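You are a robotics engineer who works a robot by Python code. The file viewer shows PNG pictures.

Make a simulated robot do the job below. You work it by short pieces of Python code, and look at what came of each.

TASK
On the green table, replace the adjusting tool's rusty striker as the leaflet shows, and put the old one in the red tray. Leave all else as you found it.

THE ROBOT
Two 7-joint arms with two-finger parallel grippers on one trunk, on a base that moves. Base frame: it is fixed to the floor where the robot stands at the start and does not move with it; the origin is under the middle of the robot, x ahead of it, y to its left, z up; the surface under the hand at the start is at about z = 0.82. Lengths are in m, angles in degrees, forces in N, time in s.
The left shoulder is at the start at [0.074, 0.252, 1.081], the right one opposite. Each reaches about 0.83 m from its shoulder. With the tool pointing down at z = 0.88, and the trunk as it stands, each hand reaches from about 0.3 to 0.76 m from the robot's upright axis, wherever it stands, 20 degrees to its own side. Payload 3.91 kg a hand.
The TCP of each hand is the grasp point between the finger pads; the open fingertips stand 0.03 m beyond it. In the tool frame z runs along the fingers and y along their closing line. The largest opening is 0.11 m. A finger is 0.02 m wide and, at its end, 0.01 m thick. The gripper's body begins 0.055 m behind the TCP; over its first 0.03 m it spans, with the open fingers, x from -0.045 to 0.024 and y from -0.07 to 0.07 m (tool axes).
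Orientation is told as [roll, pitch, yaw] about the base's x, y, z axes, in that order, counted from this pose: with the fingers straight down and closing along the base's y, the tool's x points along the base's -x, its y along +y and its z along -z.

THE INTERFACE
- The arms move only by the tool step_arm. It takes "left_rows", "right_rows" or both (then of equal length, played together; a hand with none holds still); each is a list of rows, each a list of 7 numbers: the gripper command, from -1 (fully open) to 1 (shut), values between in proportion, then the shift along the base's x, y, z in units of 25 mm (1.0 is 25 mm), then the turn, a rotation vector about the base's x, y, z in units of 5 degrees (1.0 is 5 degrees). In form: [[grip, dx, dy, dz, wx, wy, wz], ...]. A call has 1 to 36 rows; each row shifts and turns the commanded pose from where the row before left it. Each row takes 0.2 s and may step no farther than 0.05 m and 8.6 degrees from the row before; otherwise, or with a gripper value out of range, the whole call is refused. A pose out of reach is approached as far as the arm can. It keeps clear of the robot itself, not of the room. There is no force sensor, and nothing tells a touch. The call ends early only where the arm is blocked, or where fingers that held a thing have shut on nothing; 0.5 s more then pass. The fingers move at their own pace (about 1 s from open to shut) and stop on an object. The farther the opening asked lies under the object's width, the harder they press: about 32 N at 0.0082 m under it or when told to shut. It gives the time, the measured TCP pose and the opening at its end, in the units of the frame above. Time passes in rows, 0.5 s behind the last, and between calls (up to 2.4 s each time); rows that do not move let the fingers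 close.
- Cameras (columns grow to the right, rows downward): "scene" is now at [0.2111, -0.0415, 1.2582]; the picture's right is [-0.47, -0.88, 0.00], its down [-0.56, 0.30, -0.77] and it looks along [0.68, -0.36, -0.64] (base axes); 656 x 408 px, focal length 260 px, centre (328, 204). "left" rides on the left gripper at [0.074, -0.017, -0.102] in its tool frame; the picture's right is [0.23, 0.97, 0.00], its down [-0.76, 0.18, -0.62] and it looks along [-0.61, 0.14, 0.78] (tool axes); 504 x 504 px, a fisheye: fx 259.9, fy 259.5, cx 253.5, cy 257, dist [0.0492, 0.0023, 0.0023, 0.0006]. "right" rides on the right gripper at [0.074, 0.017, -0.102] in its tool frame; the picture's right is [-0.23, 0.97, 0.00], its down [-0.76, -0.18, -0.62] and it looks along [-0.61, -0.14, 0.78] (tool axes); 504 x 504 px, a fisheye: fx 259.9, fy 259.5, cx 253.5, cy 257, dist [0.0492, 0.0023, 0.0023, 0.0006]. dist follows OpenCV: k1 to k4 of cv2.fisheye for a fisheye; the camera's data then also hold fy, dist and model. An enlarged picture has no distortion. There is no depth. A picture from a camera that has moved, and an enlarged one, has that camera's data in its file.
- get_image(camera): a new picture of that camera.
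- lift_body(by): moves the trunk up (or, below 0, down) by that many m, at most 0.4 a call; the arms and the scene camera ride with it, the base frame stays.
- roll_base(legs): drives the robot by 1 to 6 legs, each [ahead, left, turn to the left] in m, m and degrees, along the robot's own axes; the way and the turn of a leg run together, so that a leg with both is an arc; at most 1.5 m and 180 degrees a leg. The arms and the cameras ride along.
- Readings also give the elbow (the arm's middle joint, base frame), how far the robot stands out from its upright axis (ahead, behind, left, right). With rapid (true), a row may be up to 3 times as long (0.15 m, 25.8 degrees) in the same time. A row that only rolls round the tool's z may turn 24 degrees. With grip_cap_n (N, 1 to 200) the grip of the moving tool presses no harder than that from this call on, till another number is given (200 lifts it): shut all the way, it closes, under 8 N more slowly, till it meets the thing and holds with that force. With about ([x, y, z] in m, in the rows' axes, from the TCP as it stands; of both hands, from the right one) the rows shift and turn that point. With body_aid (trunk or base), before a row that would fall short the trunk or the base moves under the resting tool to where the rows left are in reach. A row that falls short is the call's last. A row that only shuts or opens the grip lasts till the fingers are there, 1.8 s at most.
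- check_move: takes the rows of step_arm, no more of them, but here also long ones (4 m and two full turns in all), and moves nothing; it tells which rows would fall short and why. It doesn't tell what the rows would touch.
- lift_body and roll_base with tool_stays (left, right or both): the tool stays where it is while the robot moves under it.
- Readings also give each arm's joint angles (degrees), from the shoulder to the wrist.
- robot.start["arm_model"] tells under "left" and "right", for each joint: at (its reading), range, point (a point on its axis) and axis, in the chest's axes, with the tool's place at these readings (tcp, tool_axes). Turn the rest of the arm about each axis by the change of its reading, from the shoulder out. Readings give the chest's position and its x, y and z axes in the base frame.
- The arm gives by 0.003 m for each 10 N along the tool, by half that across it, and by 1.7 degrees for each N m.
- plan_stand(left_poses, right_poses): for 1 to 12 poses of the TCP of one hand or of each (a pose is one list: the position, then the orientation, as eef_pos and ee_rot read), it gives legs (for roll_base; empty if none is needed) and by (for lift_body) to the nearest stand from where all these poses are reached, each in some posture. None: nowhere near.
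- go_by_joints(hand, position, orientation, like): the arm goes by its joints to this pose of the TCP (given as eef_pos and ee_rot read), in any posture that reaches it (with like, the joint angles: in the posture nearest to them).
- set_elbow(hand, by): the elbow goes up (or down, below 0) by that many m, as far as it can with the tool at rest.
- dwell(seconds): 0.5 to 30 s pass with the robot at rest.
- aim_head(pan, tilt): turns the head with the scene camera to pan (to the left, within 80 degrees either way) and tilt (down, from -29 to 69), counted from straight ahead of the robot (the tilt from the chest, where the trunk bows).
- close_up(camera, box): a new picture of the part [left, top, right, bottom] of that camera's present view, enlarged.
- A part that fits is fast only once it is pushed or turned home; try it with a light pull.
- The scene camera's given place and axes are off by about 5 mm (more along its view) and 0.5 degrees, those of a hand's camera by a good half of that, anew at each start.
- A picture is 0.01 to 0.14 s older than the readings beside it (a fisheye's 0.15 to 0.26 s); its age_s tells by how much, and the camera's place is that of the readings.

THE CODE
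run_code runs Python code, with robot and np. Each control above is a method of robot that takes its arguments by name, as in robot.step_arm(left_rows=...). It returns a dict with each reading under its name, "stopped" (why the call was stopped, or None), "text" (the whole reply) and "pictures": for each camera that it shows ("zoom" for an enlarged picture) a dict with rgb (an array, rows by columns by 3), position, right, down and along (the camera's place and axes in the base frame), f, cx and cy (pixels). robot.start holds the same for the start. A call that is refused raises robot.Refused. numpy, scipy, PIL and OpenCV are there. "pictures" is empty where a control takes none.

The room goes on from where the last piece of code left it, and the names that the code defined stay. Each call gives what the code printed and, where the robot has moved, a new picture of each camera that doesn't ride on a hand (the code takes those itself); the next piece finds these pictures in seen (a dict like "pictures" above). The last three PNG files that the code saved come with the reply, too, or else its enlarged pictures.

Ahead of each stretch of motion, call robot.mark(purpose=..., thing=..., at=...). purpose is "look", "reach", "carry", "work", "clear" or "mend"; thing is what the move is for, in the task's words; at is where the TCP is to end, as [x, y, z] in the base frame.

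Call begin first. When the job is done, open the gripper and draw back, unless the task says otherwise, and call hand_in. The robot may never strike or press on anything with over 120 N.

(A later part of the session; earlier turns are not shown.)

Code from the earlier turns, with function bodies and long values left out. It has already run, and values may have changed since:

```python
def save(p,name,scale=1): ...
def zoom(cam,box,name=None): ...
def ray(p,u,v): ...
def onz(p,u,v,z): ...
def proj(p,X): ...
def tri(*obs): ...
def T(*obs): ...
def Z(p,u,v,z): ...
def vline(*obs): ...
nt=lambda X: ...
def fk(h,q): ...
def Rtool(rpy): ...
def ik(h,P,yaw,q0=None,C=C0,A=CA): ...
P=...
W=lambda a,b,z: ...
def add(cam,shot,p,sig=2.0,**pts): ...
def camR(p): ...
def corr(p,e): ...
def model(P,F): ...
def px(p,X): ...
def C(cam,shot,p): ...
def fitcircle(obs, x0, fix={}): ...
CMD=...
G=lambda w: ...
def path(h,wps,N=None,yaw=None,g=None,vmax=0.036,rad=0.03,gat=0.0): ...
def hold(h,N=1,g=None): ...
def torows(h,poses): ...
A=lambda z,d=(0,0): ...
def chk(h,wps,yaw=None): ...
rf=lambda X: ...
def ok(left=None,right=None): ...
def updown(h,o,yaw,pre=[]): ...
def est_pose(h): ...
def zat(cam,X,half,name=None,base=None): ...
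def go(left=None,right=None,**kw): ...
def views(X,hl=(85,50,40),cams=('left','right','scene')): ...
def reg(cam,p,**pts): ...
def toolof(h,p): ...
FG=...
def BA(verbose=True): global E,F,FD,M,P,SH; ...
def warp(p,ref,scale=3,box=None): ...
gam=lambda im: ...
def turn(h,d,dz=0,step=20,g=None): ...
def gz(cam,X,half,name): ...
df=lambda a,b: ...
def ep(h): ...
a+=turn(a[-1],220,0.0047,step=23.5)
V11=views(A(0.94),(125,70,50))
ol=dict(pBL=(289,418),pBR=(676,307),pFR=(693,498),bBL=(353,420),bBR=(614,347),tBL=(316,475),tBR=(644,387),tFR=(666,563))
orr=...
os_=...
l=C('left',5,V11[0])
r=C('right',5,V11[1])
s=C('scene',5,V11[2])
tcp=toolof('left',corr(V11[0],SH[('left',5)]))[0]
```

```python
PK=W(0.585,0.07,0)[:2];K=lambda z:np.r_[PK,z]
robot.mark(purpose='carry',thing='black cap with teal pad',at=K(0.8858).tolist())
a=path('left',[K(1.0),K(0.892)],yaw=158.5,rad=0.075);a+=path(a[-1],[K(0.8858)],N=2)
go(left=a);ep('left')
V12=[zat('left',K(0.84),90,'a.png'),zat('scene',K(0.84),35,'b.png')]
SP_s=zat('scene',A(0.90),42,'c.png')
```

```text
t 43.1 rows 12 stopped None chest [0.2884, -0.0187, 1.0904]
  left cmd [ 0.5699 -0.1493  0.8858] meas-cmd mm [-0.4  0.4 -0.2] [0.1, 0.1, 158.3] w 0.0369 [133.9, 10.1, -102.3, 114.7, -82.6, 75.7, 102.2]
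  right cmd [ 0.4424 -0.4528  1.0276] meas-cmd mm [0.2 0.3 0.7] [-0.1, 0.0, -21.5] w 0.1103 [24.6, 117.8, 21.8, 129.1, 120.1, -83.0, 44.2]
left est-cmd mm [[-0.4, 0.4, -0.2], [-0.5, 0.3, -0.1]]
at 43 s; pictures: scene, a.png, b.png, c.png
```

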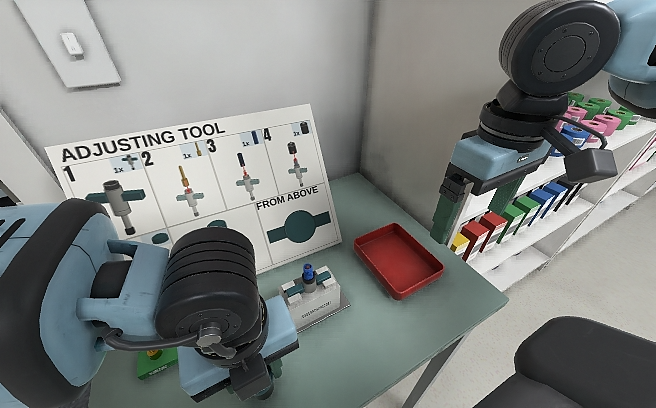

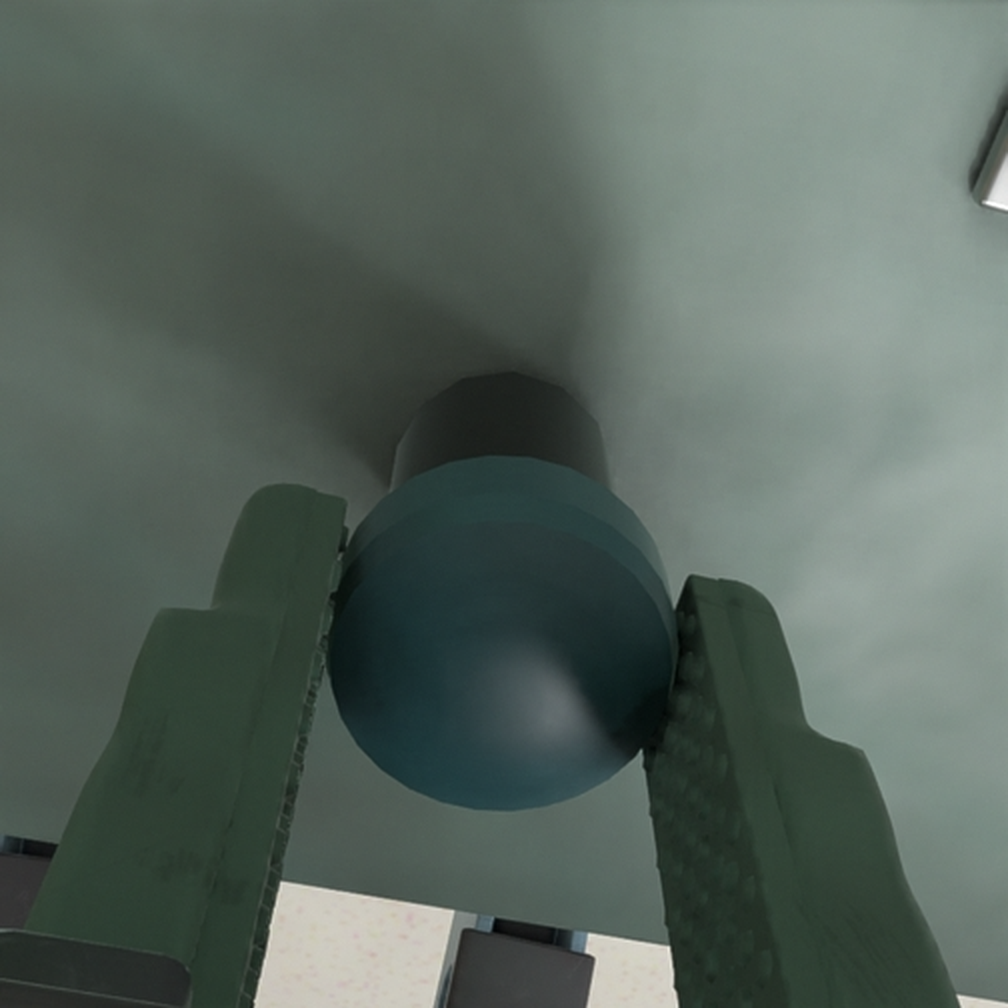

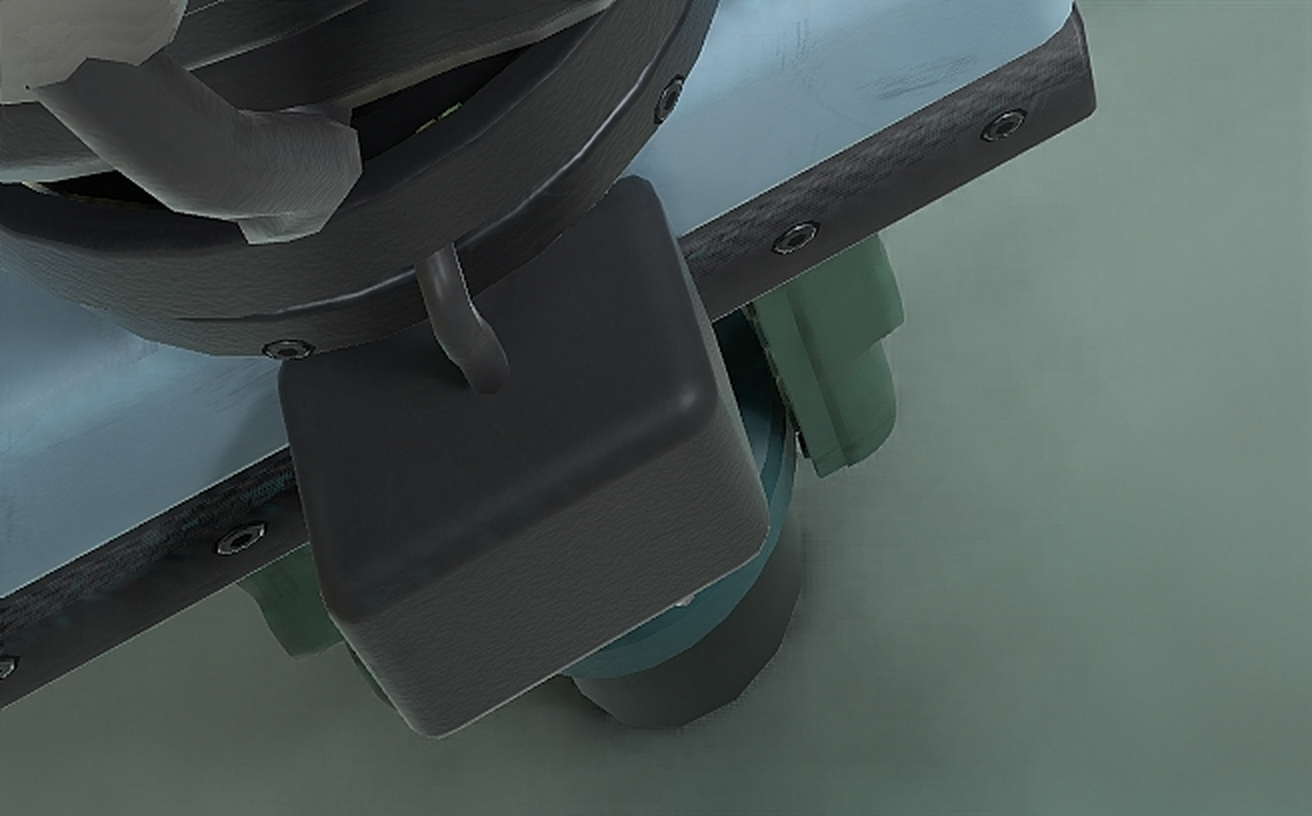

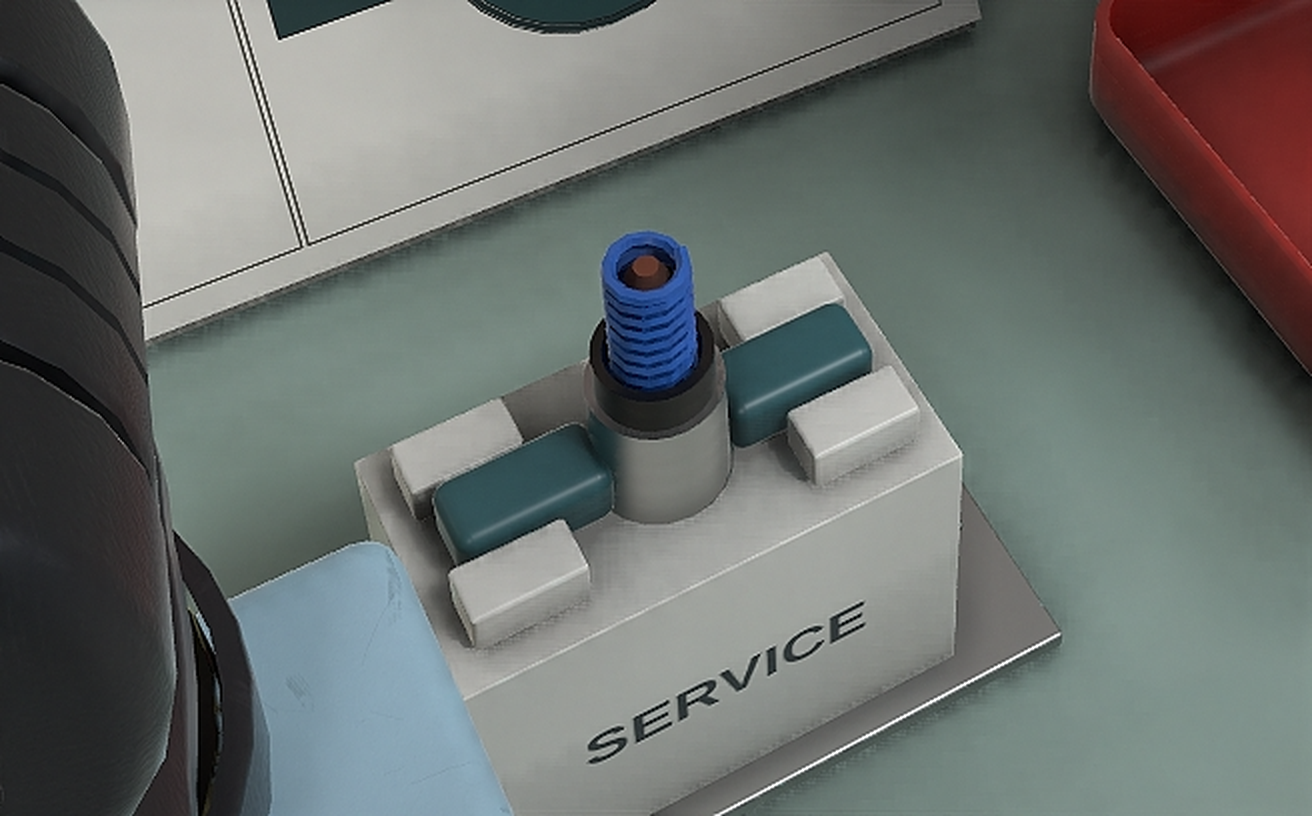

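```python
zoom('scene',[45,100,335,280],'a.png')
SP_r=zat('right',A(0.895),52,'b.png')
s=reg('scene',SP_s,pFR=(1061,634),bFR=(954,655),tFR=(963,455),tBL=(355,464),tBR=(827,251))
r=C('right',5,V11[1])
print('spring top',fitcircle([(r,[(665,513),(648,499),(610,512),(590,541),(606,555),(645,540)]),(s,[(645,231),(601,268),(691,266),(648,301),(614,242),(678,241)])],[.602,-.281,.94,.007]))
print('body top',fitcircle([(r,[(600,455),(575,440),(535,453),(503,490),(510,517)]),(s,[(589,350),(716,345),(655,402),(610,386),(700,383),(600,322)])],[.602,-.281,.917,.011]))
print('bore',fitcircle([(s,[(600,350),(705,346),(655,393),(620,381),(690,378)])],[.602,-.281,.917,.009],{2:0.917}))
```

```text
reg scene [ 0.     -0.0001  0.0003 -0.0001  0.0002  0.001 ] rms 0.53
spring top (array([ 0.6011, -0.2812,  0.9383,  0.0067]), 0.14)
body top (array([ 0.6011, -0.2814,  0.9173,  0.01  ]), 0.23)
bore (array([ 0.6012, -0.2816,  0.917 ,  0.0083]), 0.19)
at 43 s; pictures: a.png, b.png
```

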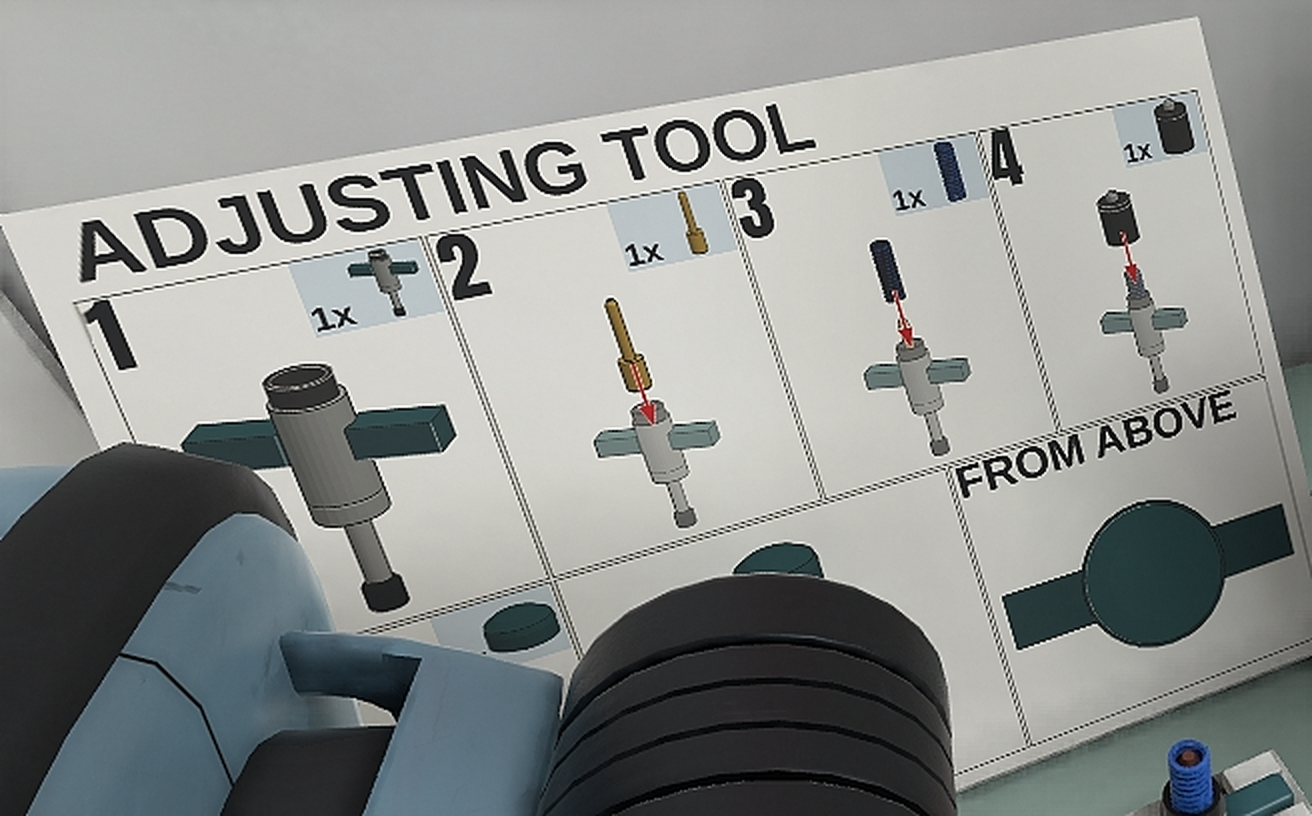

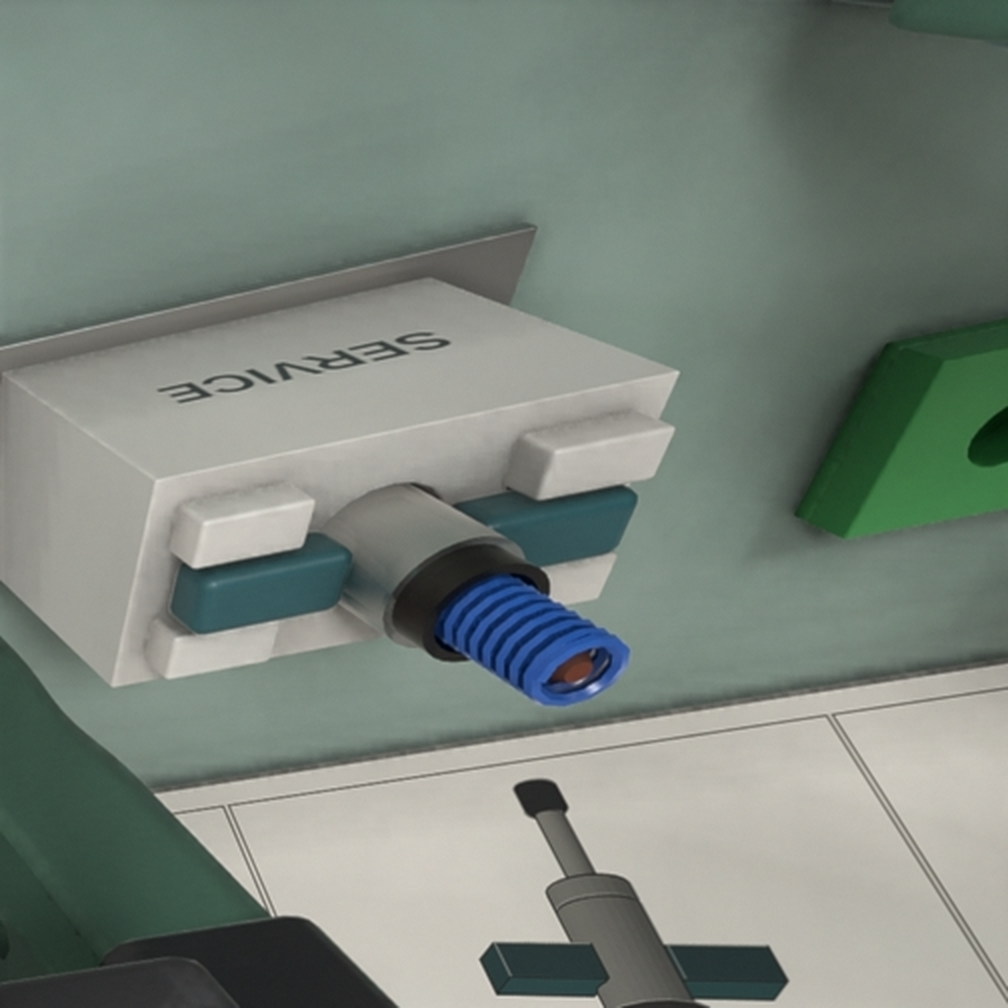

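```python
OFF={'left':np.array([-0.0004,0.0005,-0.0006]),'right':np.array([0.0002,0.0003,0.0007])}
robot.mark(purpose='clear',thing='black cap with teal pad',at=K(0.8858).tolist())
go(left=hold('left',1,G(0.054)))
SPG=np.array([0.6011,-0.2812,0.951])-OFF['left']
robot.mark(purpose='reach',thing='spring',at=SPG.tolist())
a=path('left',[K(0.985),SPG+[0,0,0.042],SPG],rad=[(0.065,0.06),(0.03,0.025)],g=G(0.034),gat=0.35,vmax=0.034)
go(left=a);ep('left')
V13=views(A(0.92),(110,65,50))
```

```text
t 43.7 rows 1 stopped None chest [0.2883, -0.0187, 1.0904]
  left cmd [ 0.5699 -0.1493  0.8858] meas-cmd mm [-0.5  0.5 -0.1] [0.1, 0.1, 158.3] w 0.0538 [133.9, 10.1, -102.3, 114.7, -82.6, 75.7, 102.2]
  right cmd [ 0.4424 -0.4528  1.0276] meas-cmd mm [0.2 0.4 0.7] [-0.1, 0.0, -21.5] w 0.1103 [24.6, 117.8, 21.8, 129.1, 120.1, -83.0, 44.2]
t 46.3 rows 11 stopped None chest [0.2882, -0.0199, 1.0898]
  left cmd [ 0.6015 -0.2817  0.9516] meas-cmd mm [ 0.2  1.4 -1.2] [0.1, 0.2, 158.3] w 0.0338 [136.1, -8.1, -96.5, 78.8, -73.8, 84.5, 85.2]
  right cmd [ 0.4424 -0.4528  1.0276] meas-cmd mm [0.2 0.3 0.7] [-0.1, 0.0, -21.5] w 0.1103 [24.6, 117.8, 21.9, 129.0, 120.2, -83.1, 44.2]
left est-cmd mm [[0.2, 1.4, -1.2], [-1.0, 1.0, -1.1]]
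at 46 s; pictures: scene, a.png, b.png, c.png
```

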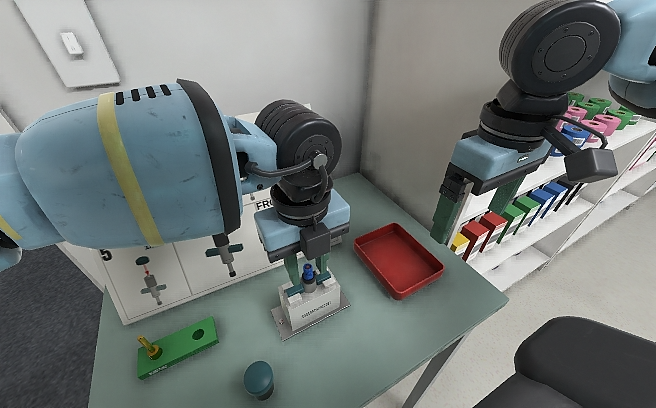

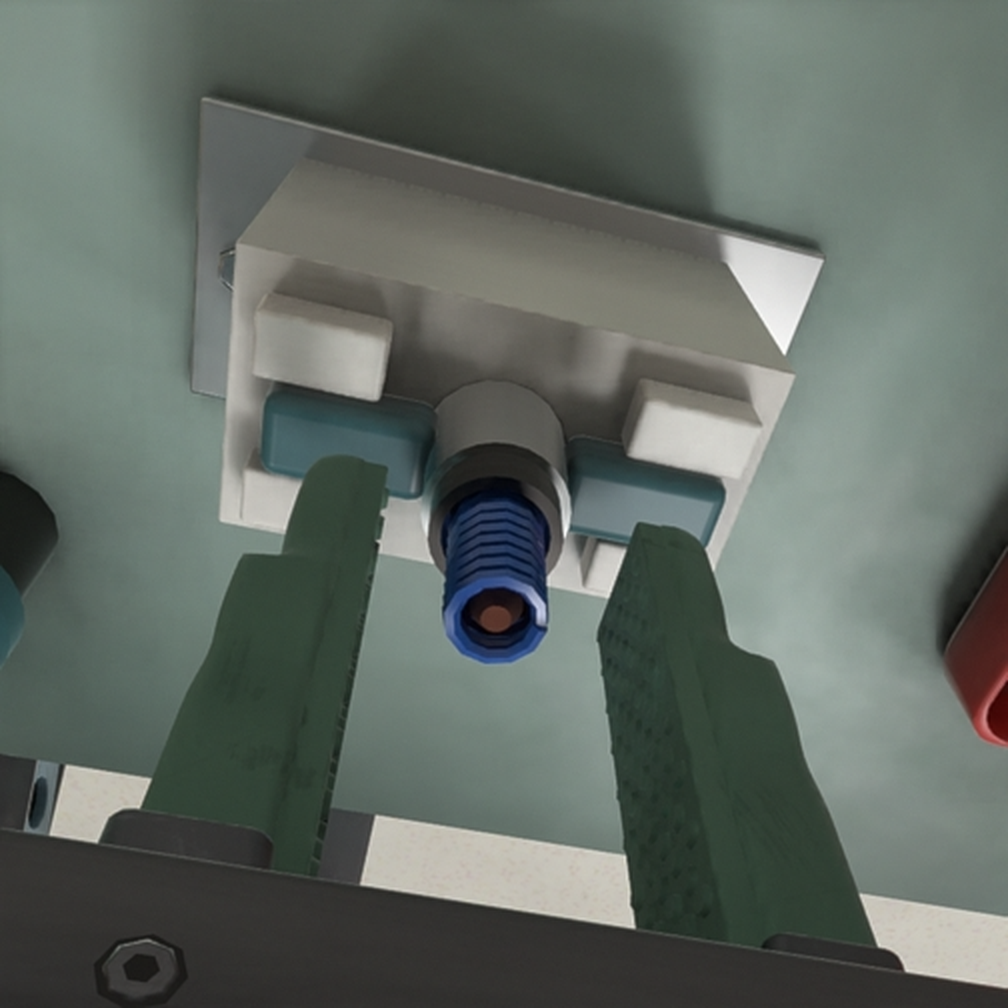

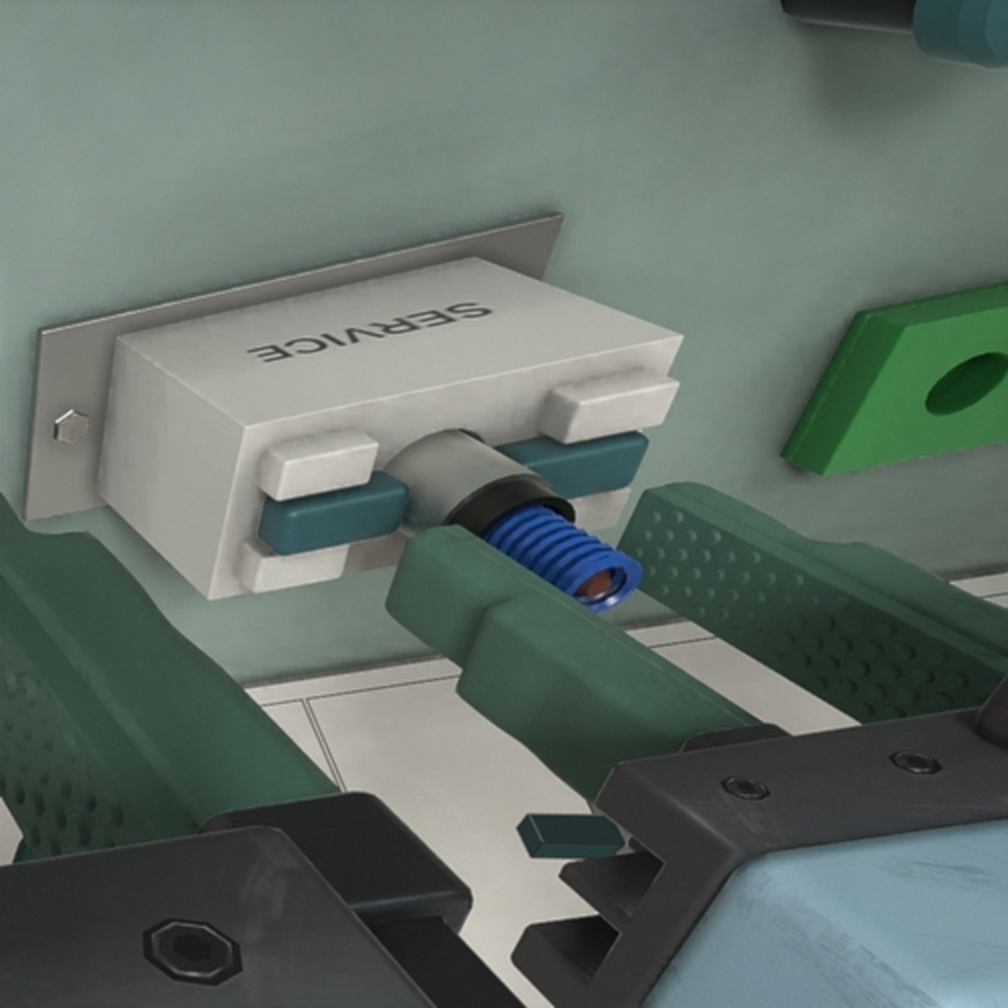

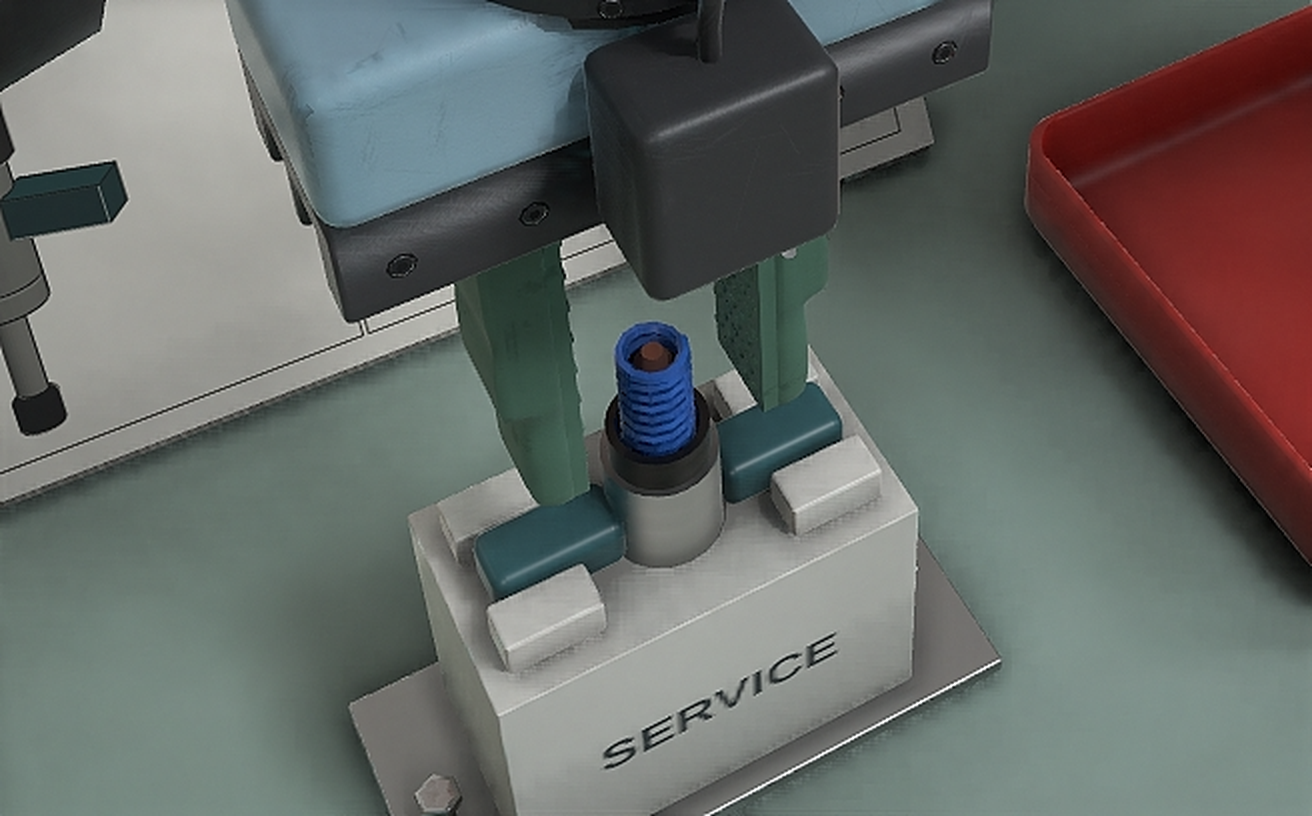

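```python
add('left',6,V13[0],pBL=(202,99),pBR=(823,257),pFL=(191,392),bBL=(302,159),bBR=(724,262),tBL=(236,243),tBR=(794,375),tFL=(219,522))
add('right',6,V13[1],pFR=(41,331),pFL=(564,215),pBR=(25,521),bFL=(477,257),tFR=(243,427),tFL=(683,336),tBR=(209,600),gBR=(823,475))
add('scene',6,V13[2],pFR=(1000,660),pBL=(348,705),bFR=(911,678),tFR=(918,511),tFL=(500,714),tBL=(407,516))
FG.append(('left',6,V13[0],'left',6,V13[0],0.0338,[((1,-1),(387,467)),((1,1),(638,522)),((-1,1),(597,635))]))
FG.append(('scene',6,V13[2],'left',6,V13[0],0.0338,[((-1,-1),(589,488)),((-1,1),(765,412)),((1,1),(718,342))]))
FG.append(('right',6,V13[1],'left',6,V13[0],0.0338,[((-1,-1),(643,492))]))
BA(False);print(P['jx'],P['jy'],P['tz'],F,E);print('tcp',toolof('left',corr(V13[0],SH[('left',6)]))[0])
robot.mark(purpose='reach',thing='spring',at=SPG.tolist())
go(left=hold('left',1,1.0),grip_cap_n=15)
V14=[zat(c,A(0.92),h) for c,h in zip(('left','right','scene'),(110,65,50))]
robot.mark(purpose='carry',thing='spring',at=(SPG+[0,0,0.06]).tolist())
go(left=path('left',[SPG+[0,0,0.06]],N=6));ep('left')
V15=views(A(0.945),(125,75,55))
```

```text
0.601327891728677 -0.28089377143724614 0.886547366404519 {'tip': array([ 0.7254, -0.0713,  0.8879]), 'sh': array([ 0.7252, -0.0712,  0.8437]), 'hole': array([ 0.7035, -0.1273,  0.8317]), 'lBR': array([ 0.6546, -0.4402,  0.8243]), 'iBR': array([ 0.6608, -0.4333,  0.8305]), 'lBL': array([ 0.8203, -0.0538,  0.8217]), 'iBL': array([ 0.8183, -0.0637,  0.829 ])} {'scene': array([-0.0023, -0.0021,  0.0032,  0.0059,  0.0002,  0.0026]), 'left': array([-0.0001, -0.0007,  0.0049, -0.0034, -0.0003, -0.0058]), 'right': array([-0.001 , -0.0014, -0.0048,  0.0041, -0.0028, -0.0024])}
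tcp [ 0.6009 -0.2815  0.9505]
t 47.9 rows 1 stopped None chest [0.2881, -0.0199, 1.0898]
  left cmd [ 0.6015 -0.2817  0.9516] meas-cmd mm [ 1.6  2.1 -0.9] [0.1, 0.2, 158.3] w 0.0136 [136.2, -8.1, -96.4, 78.8, -73.8, 84.6, 85.2]
  right cmd [ 0.4424 -0.4528  1.0276] meas-cmd mm [0.2 0.4 0.7] [-0.1, 0.0, -21.5] w 0.1103 [24.6, 117.8, 21.9, 129.0, 120.2, -83.1, 44.2]
t 49.6 rows 6 stopped None chest [0.2882, -0.0199, 1.0898]
  left cmd [ 0.6015 -0.2817  1.0116] meas-cmd mm [0.2 1.6 0.3] [0.1, 0.2, 158.3] w 0.0136 [141.0, -8.3, -91.9, 75.5, -69.9, 90.2, 83.4]
  right cmd [ 0.4424 -0.4528  1.0276] meas-cmd mm [0.2 0.4 0.7] [-0.1, 0.0, -21.5] w 0.1103 [24.6, 117.8, 21.9, 129.0, 120.2, -83.1, 44.2]
left est-cmd mm [[0.2, 1.6, 0.3], [-0.2, 0.3, 0.0]]
at 50 s; pictures: scene, a.png, b.png, c.png
```

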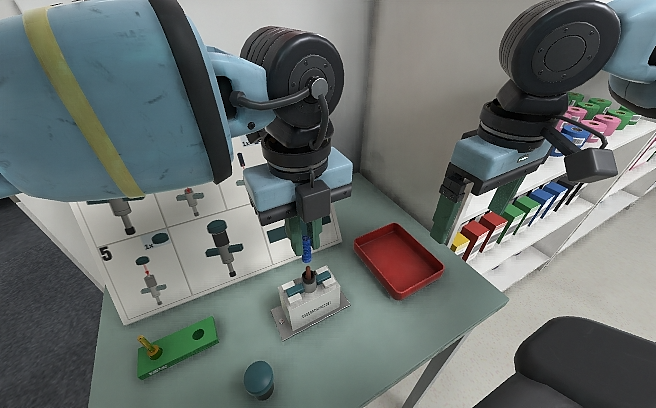

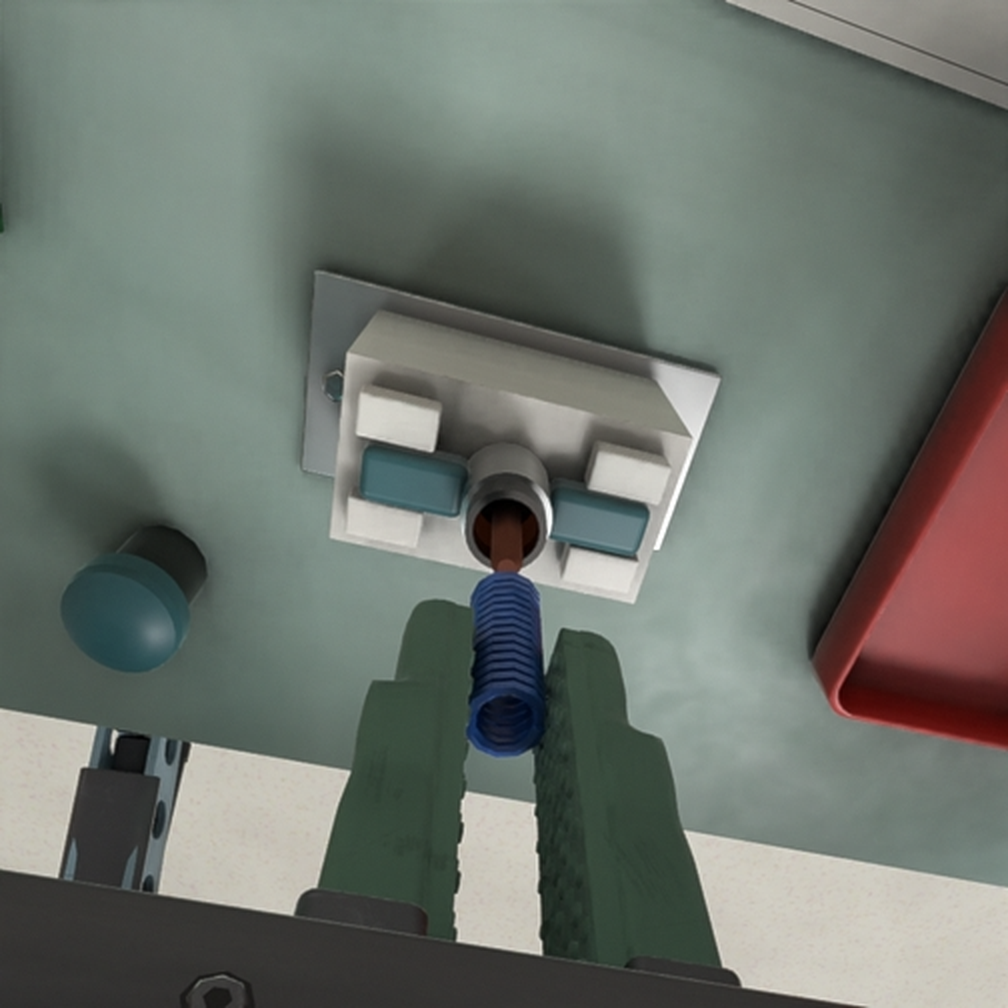

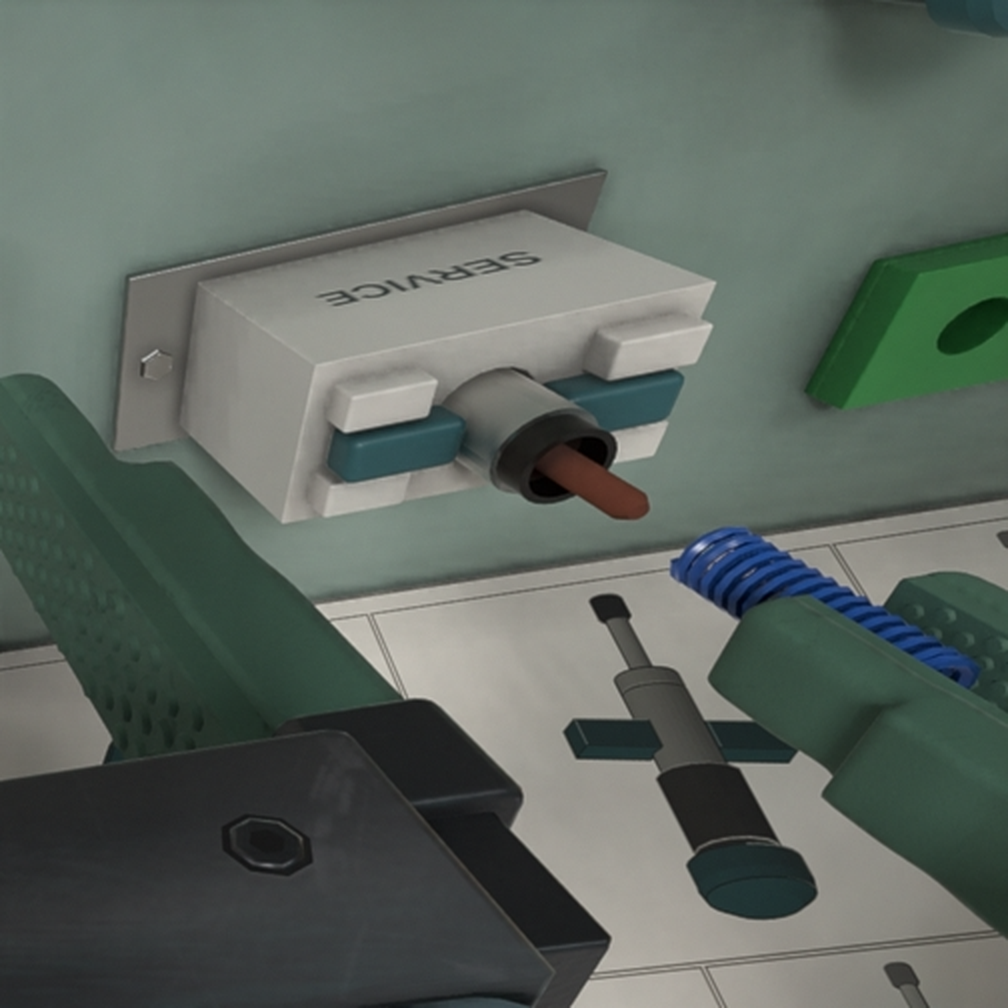

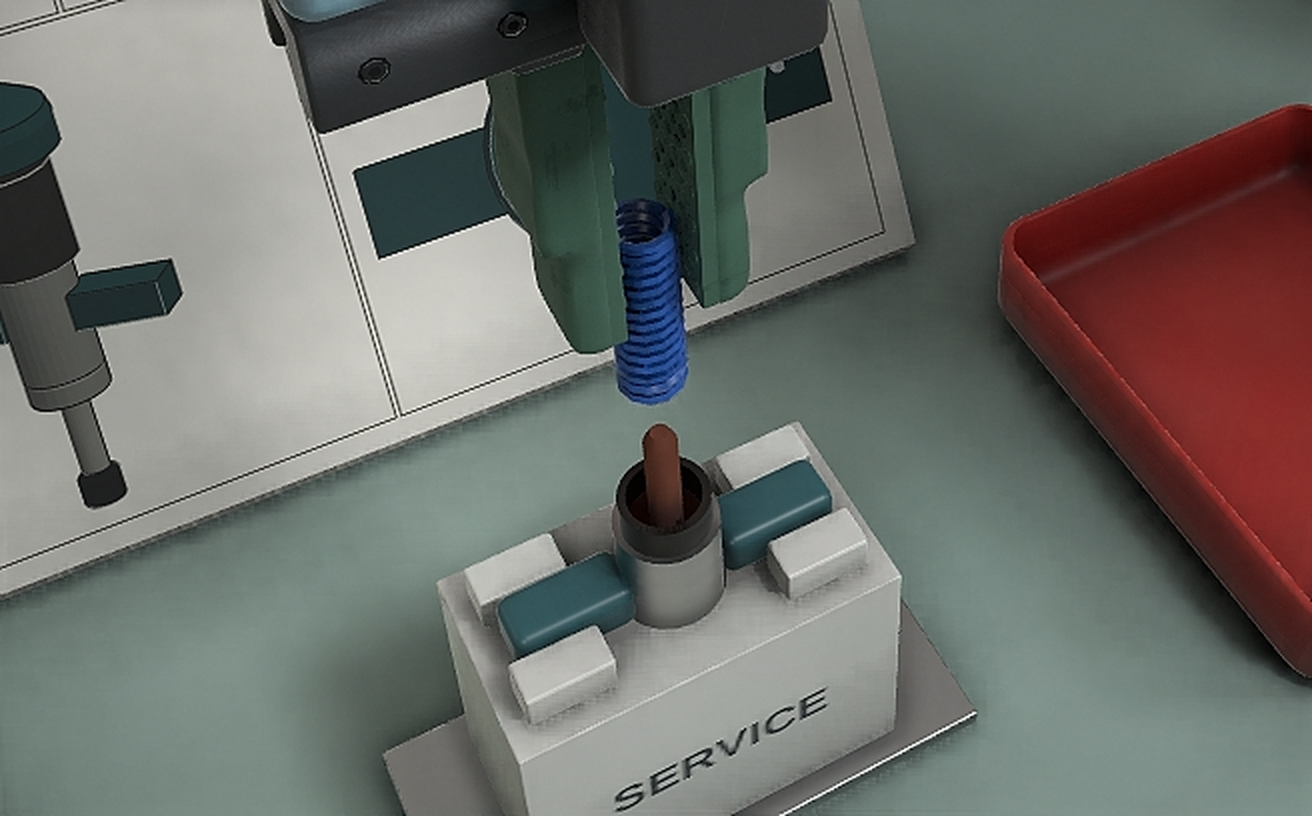

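```python
add('left',7,V15[0],pBL=(315,271),pBR=(721,377),pFL=(302,469),pFR=(660,548),bBL=(379,311),bBR=(654,379),tBL=(347,351),tBR=(692,437),tFL=(330,538),tFR=(635,603))
add('right',7,V15[1],pFR=(130,277),pFL=(607,171),pBR=(113,451),bFL=(524,210),tFR=(314,364),tFL=(715,282),tBR=(280,523),gBR=(842,410))
add('scene',7,V15[2],pFR=(976,712),pBL=(383,754),bFR=(895,729),tFR=(902,577),tFL=(521,763),tBL=(437,582),tBR=(797,421),lBR=(916,243),iBR=(884,232))
BA(False);tcp=toolof('left',corr(V15[0],SH[('left',7)]))[0];print('tcp',tcp,CMD['left']['p'])
l=C('left',7,V15[0]);r=C('right',7,V15[1]);s=C('scene',7,V15[2])
print('spring bottom',fitcircle([(s,[(650,404),(625,395),(680,393),(617,378),(688,374)]),(r,[(725,527),(700,537),(680,556),(671,572),(742,529)]),(l,[(505,572),(483,580),(528,580)])],[.602,-.281,.95,.007],{3:0.0068}))
print('spring top',fitcircle([(s,[(645,198),(676,222),(645,250)]),(l,[(505,687),(468,720),(544,720),(505,757)])],[.602,-.281,1.0,.007]))
print('old tip',tri((s,660/2,433/2),(r,642/2,508/2),(l,506/2,566/2)))
print('bore',fitcircle([(s,[(625,495),(703,492),(664,527),(640,468),(688,467)]),(l,[(474,531),(538,531),(506,498),(487,556),(526,556)]),(r,[(610,447),(590,435),(552,448),(528,482),(545,497)])],[.602,-.281,.917,.009]))
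S2=seen['scene'];ZT1=zoom('scene',[335,205,465,310],'a.png');ZT2=zat('right',W(0.665,-0.245,0.83),75,'b.png')
ZB=zat('scene',F['hole'],14,'c.png')
```

```text
tcp [ 0.6011 -0.2809  1.0116] [ 0.6015 -0.2817  1.0116]
spring bottom (array([ 0.6012, -0.2808,  0.9563,  0.0068]), 0.21)
spring top (array([ 0.6009, -0.2811,  0.9994,  0.0064]), 0.28)
old tip (array([ 0.601 , -0.281 ,  0.9379]), [0.0002279532774285009, 0.0006652760296775612, 0.0005297415448778489])
bore (array([ 0.6013, -0.2813,  0.9172,  0.0081]), 0.29)
at 50 s; pictures: a.png, b.png, c.png
```

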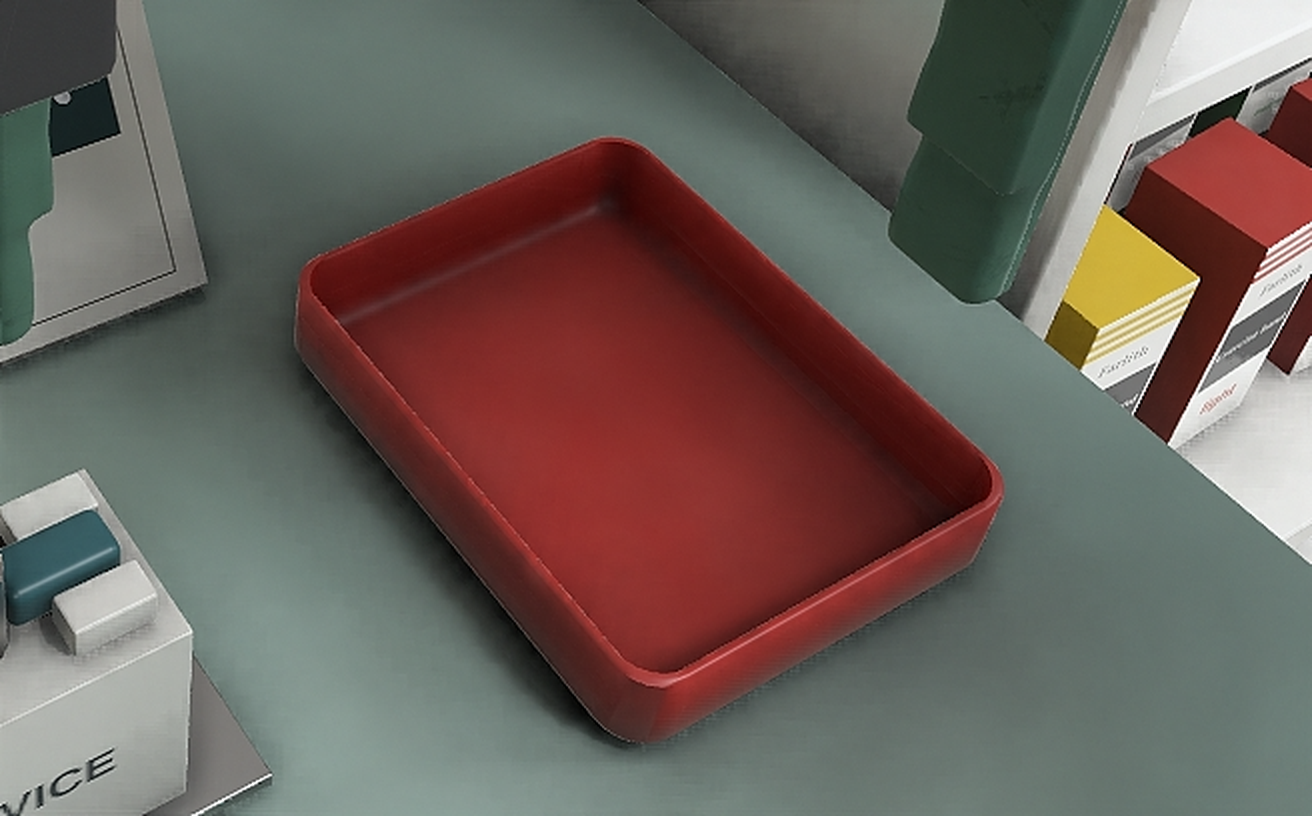

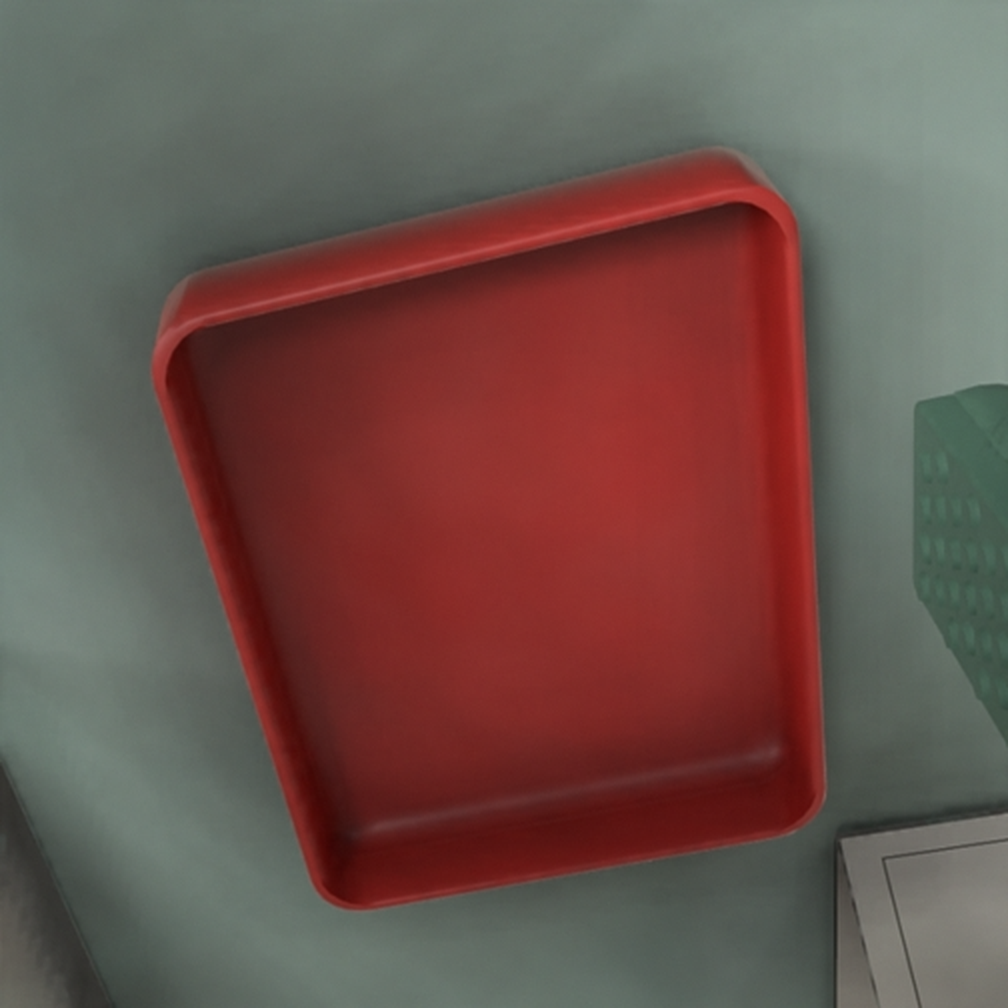

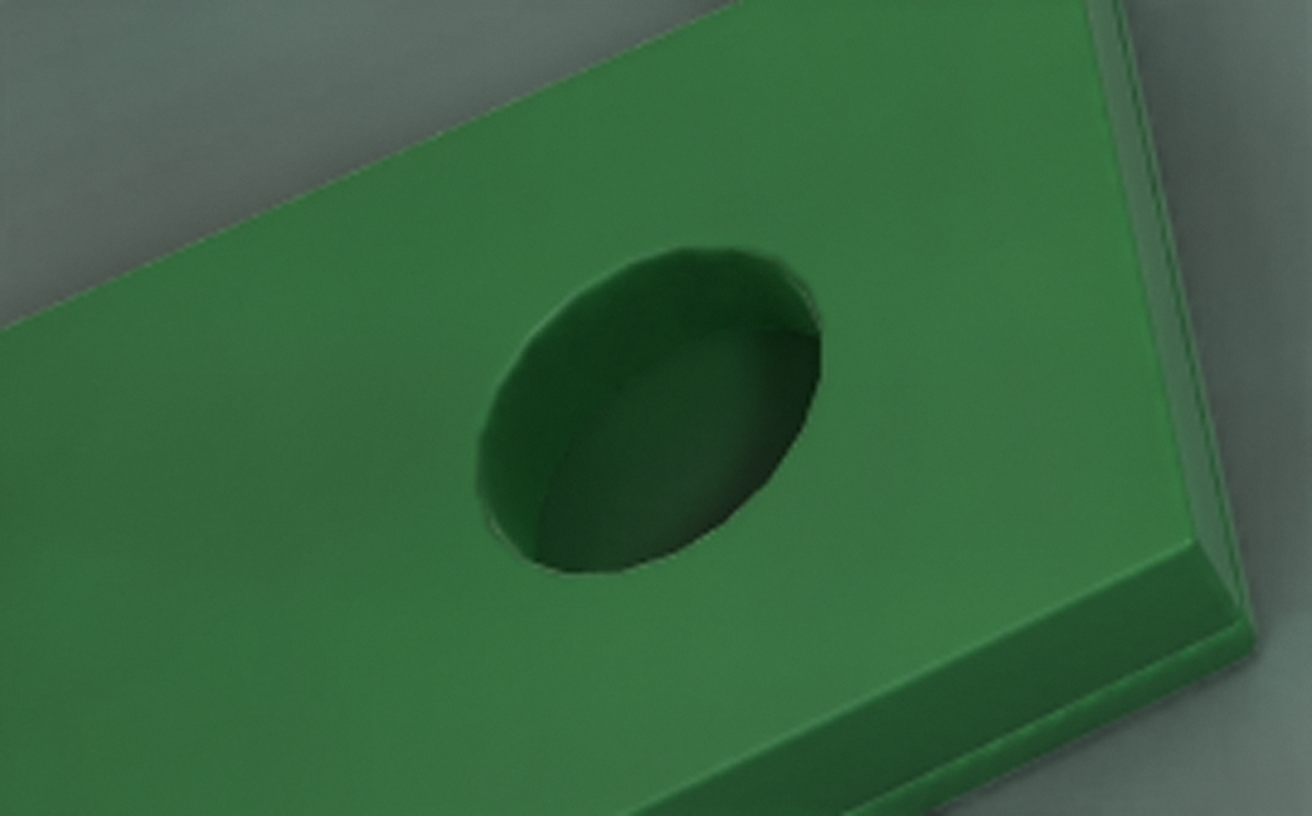

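```python
sb=C('scene',7,ZB)
print('hole',fitcircle([(sb,[(475,470),(590,574),(823,350),(715,247),(560,305),(740,510)])],[.704,-.127,.83,.009],{2:P['gz']}))
print('hole floor',fitcircle([(sb,[(540,520),(580,430),(650,362),(720,332),(790,330)])],[.704,-.127,.823,.009],{0:F['hole'][0],1:F['hole'][1],3:0.0088}))
s=C('scene',7,ZT1);r=C('right',7,ZT2)
for a_,b_ in (((306,266),(818,822)),((620,138),(325,900)),((1001,490),(160,335)),((655,685),(785,200))):
    X,e=tri((s,a_[0]/2,a_[1]/2),(r,b_[0]/2,b_[1]/2));print('tray',X,nt(X),np.round(e,4))
HO=F['hole'][:2].copy();H=lambda z:np.r_[HO,z];print(HO)
OFF['left']=np.array([-0.0004,0.0006,-0.0005])
tl=H(0.8317+0.0568+0.004)-OFF['left'];tr=np.array([0.601,-0.281,0.951])-OFF['right']
a=path('left',[tl+[0,0,0.10],tl],rad=0.07)
b=hold('right',2)+path('right',[tr+[0,0,0.055],tr],yaw=10,g=G(0.03),rad=[(0.06,0.04)],N=len(a)-2)
robot.mark(purpose='carry',thing='spring',at=(tl-[0,0,0.013]).tolist())
go(left=a,right=b);ep('left');ep('right')
V16=[zat('left',H(0.84),110,'a.png'),zat('scene',H(0.84),32,'b.png'),zat('right',A(0.92),110,'c.png')]
```

```text
hole (array([ 0.704 , -0.1273,  0.8317,  0.0089]), 0.08)
hole floor (array([ 0.7036, -0.1274,  0.8227,  0.0088]), 0.06)
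tray [ 0.6216 -0.44    0.8539] (np.float64(0.7396), np.float64(-0.1816)) [0.0002 0.0002]
tray [ 0.5855 -0.5506  0.8435] (np.float64(0.7466), np.float64(-0.2977)) [0.0002 0.0002]
tray [ 0.4505 -0.4957  0.8461] (np.float64(0.6008), np.float64(-0.2961)) [0.0001 0.0001]
tray [ 0.4902 -0.3891  0.8519] (np.float64(0.5987), np.float64(-0.1823)) [0.0012 0.0012]
[ 0.7036 -0.1274]
t 52.3 rows 11 stopped None chest [0.2881, -0.0199, 1.0903]
  left cmd [ 0.704 -0.128  0.893] meas-cmd mm [ 0.5  0.1 -0.4] [0.1, 0.2, 158.3] w 0.0136 [131.0, 21.0, -101.7, 100.9, -82.4, 80.2, 78.2]
  right cmd [ 0.6008 -0.2813  0.9503] meas-cmd mm [0.5 0.  0.3] [0.1, 0.1, 10.2] w 0.0304 [-32.1, 146.5, 69.5, 115.2, 108.4, -76.6, 43.8]
left est-cmd mm [[0.5, 0.1, -0.4], [-0.5, 0.7, -0.9]]
right est-cmd mm [[0.5, 0.0, 0.3], [-0.0, 2.8, 1.8]]
at 52 s; pictures: scene, a.png, b.png, c.png
```

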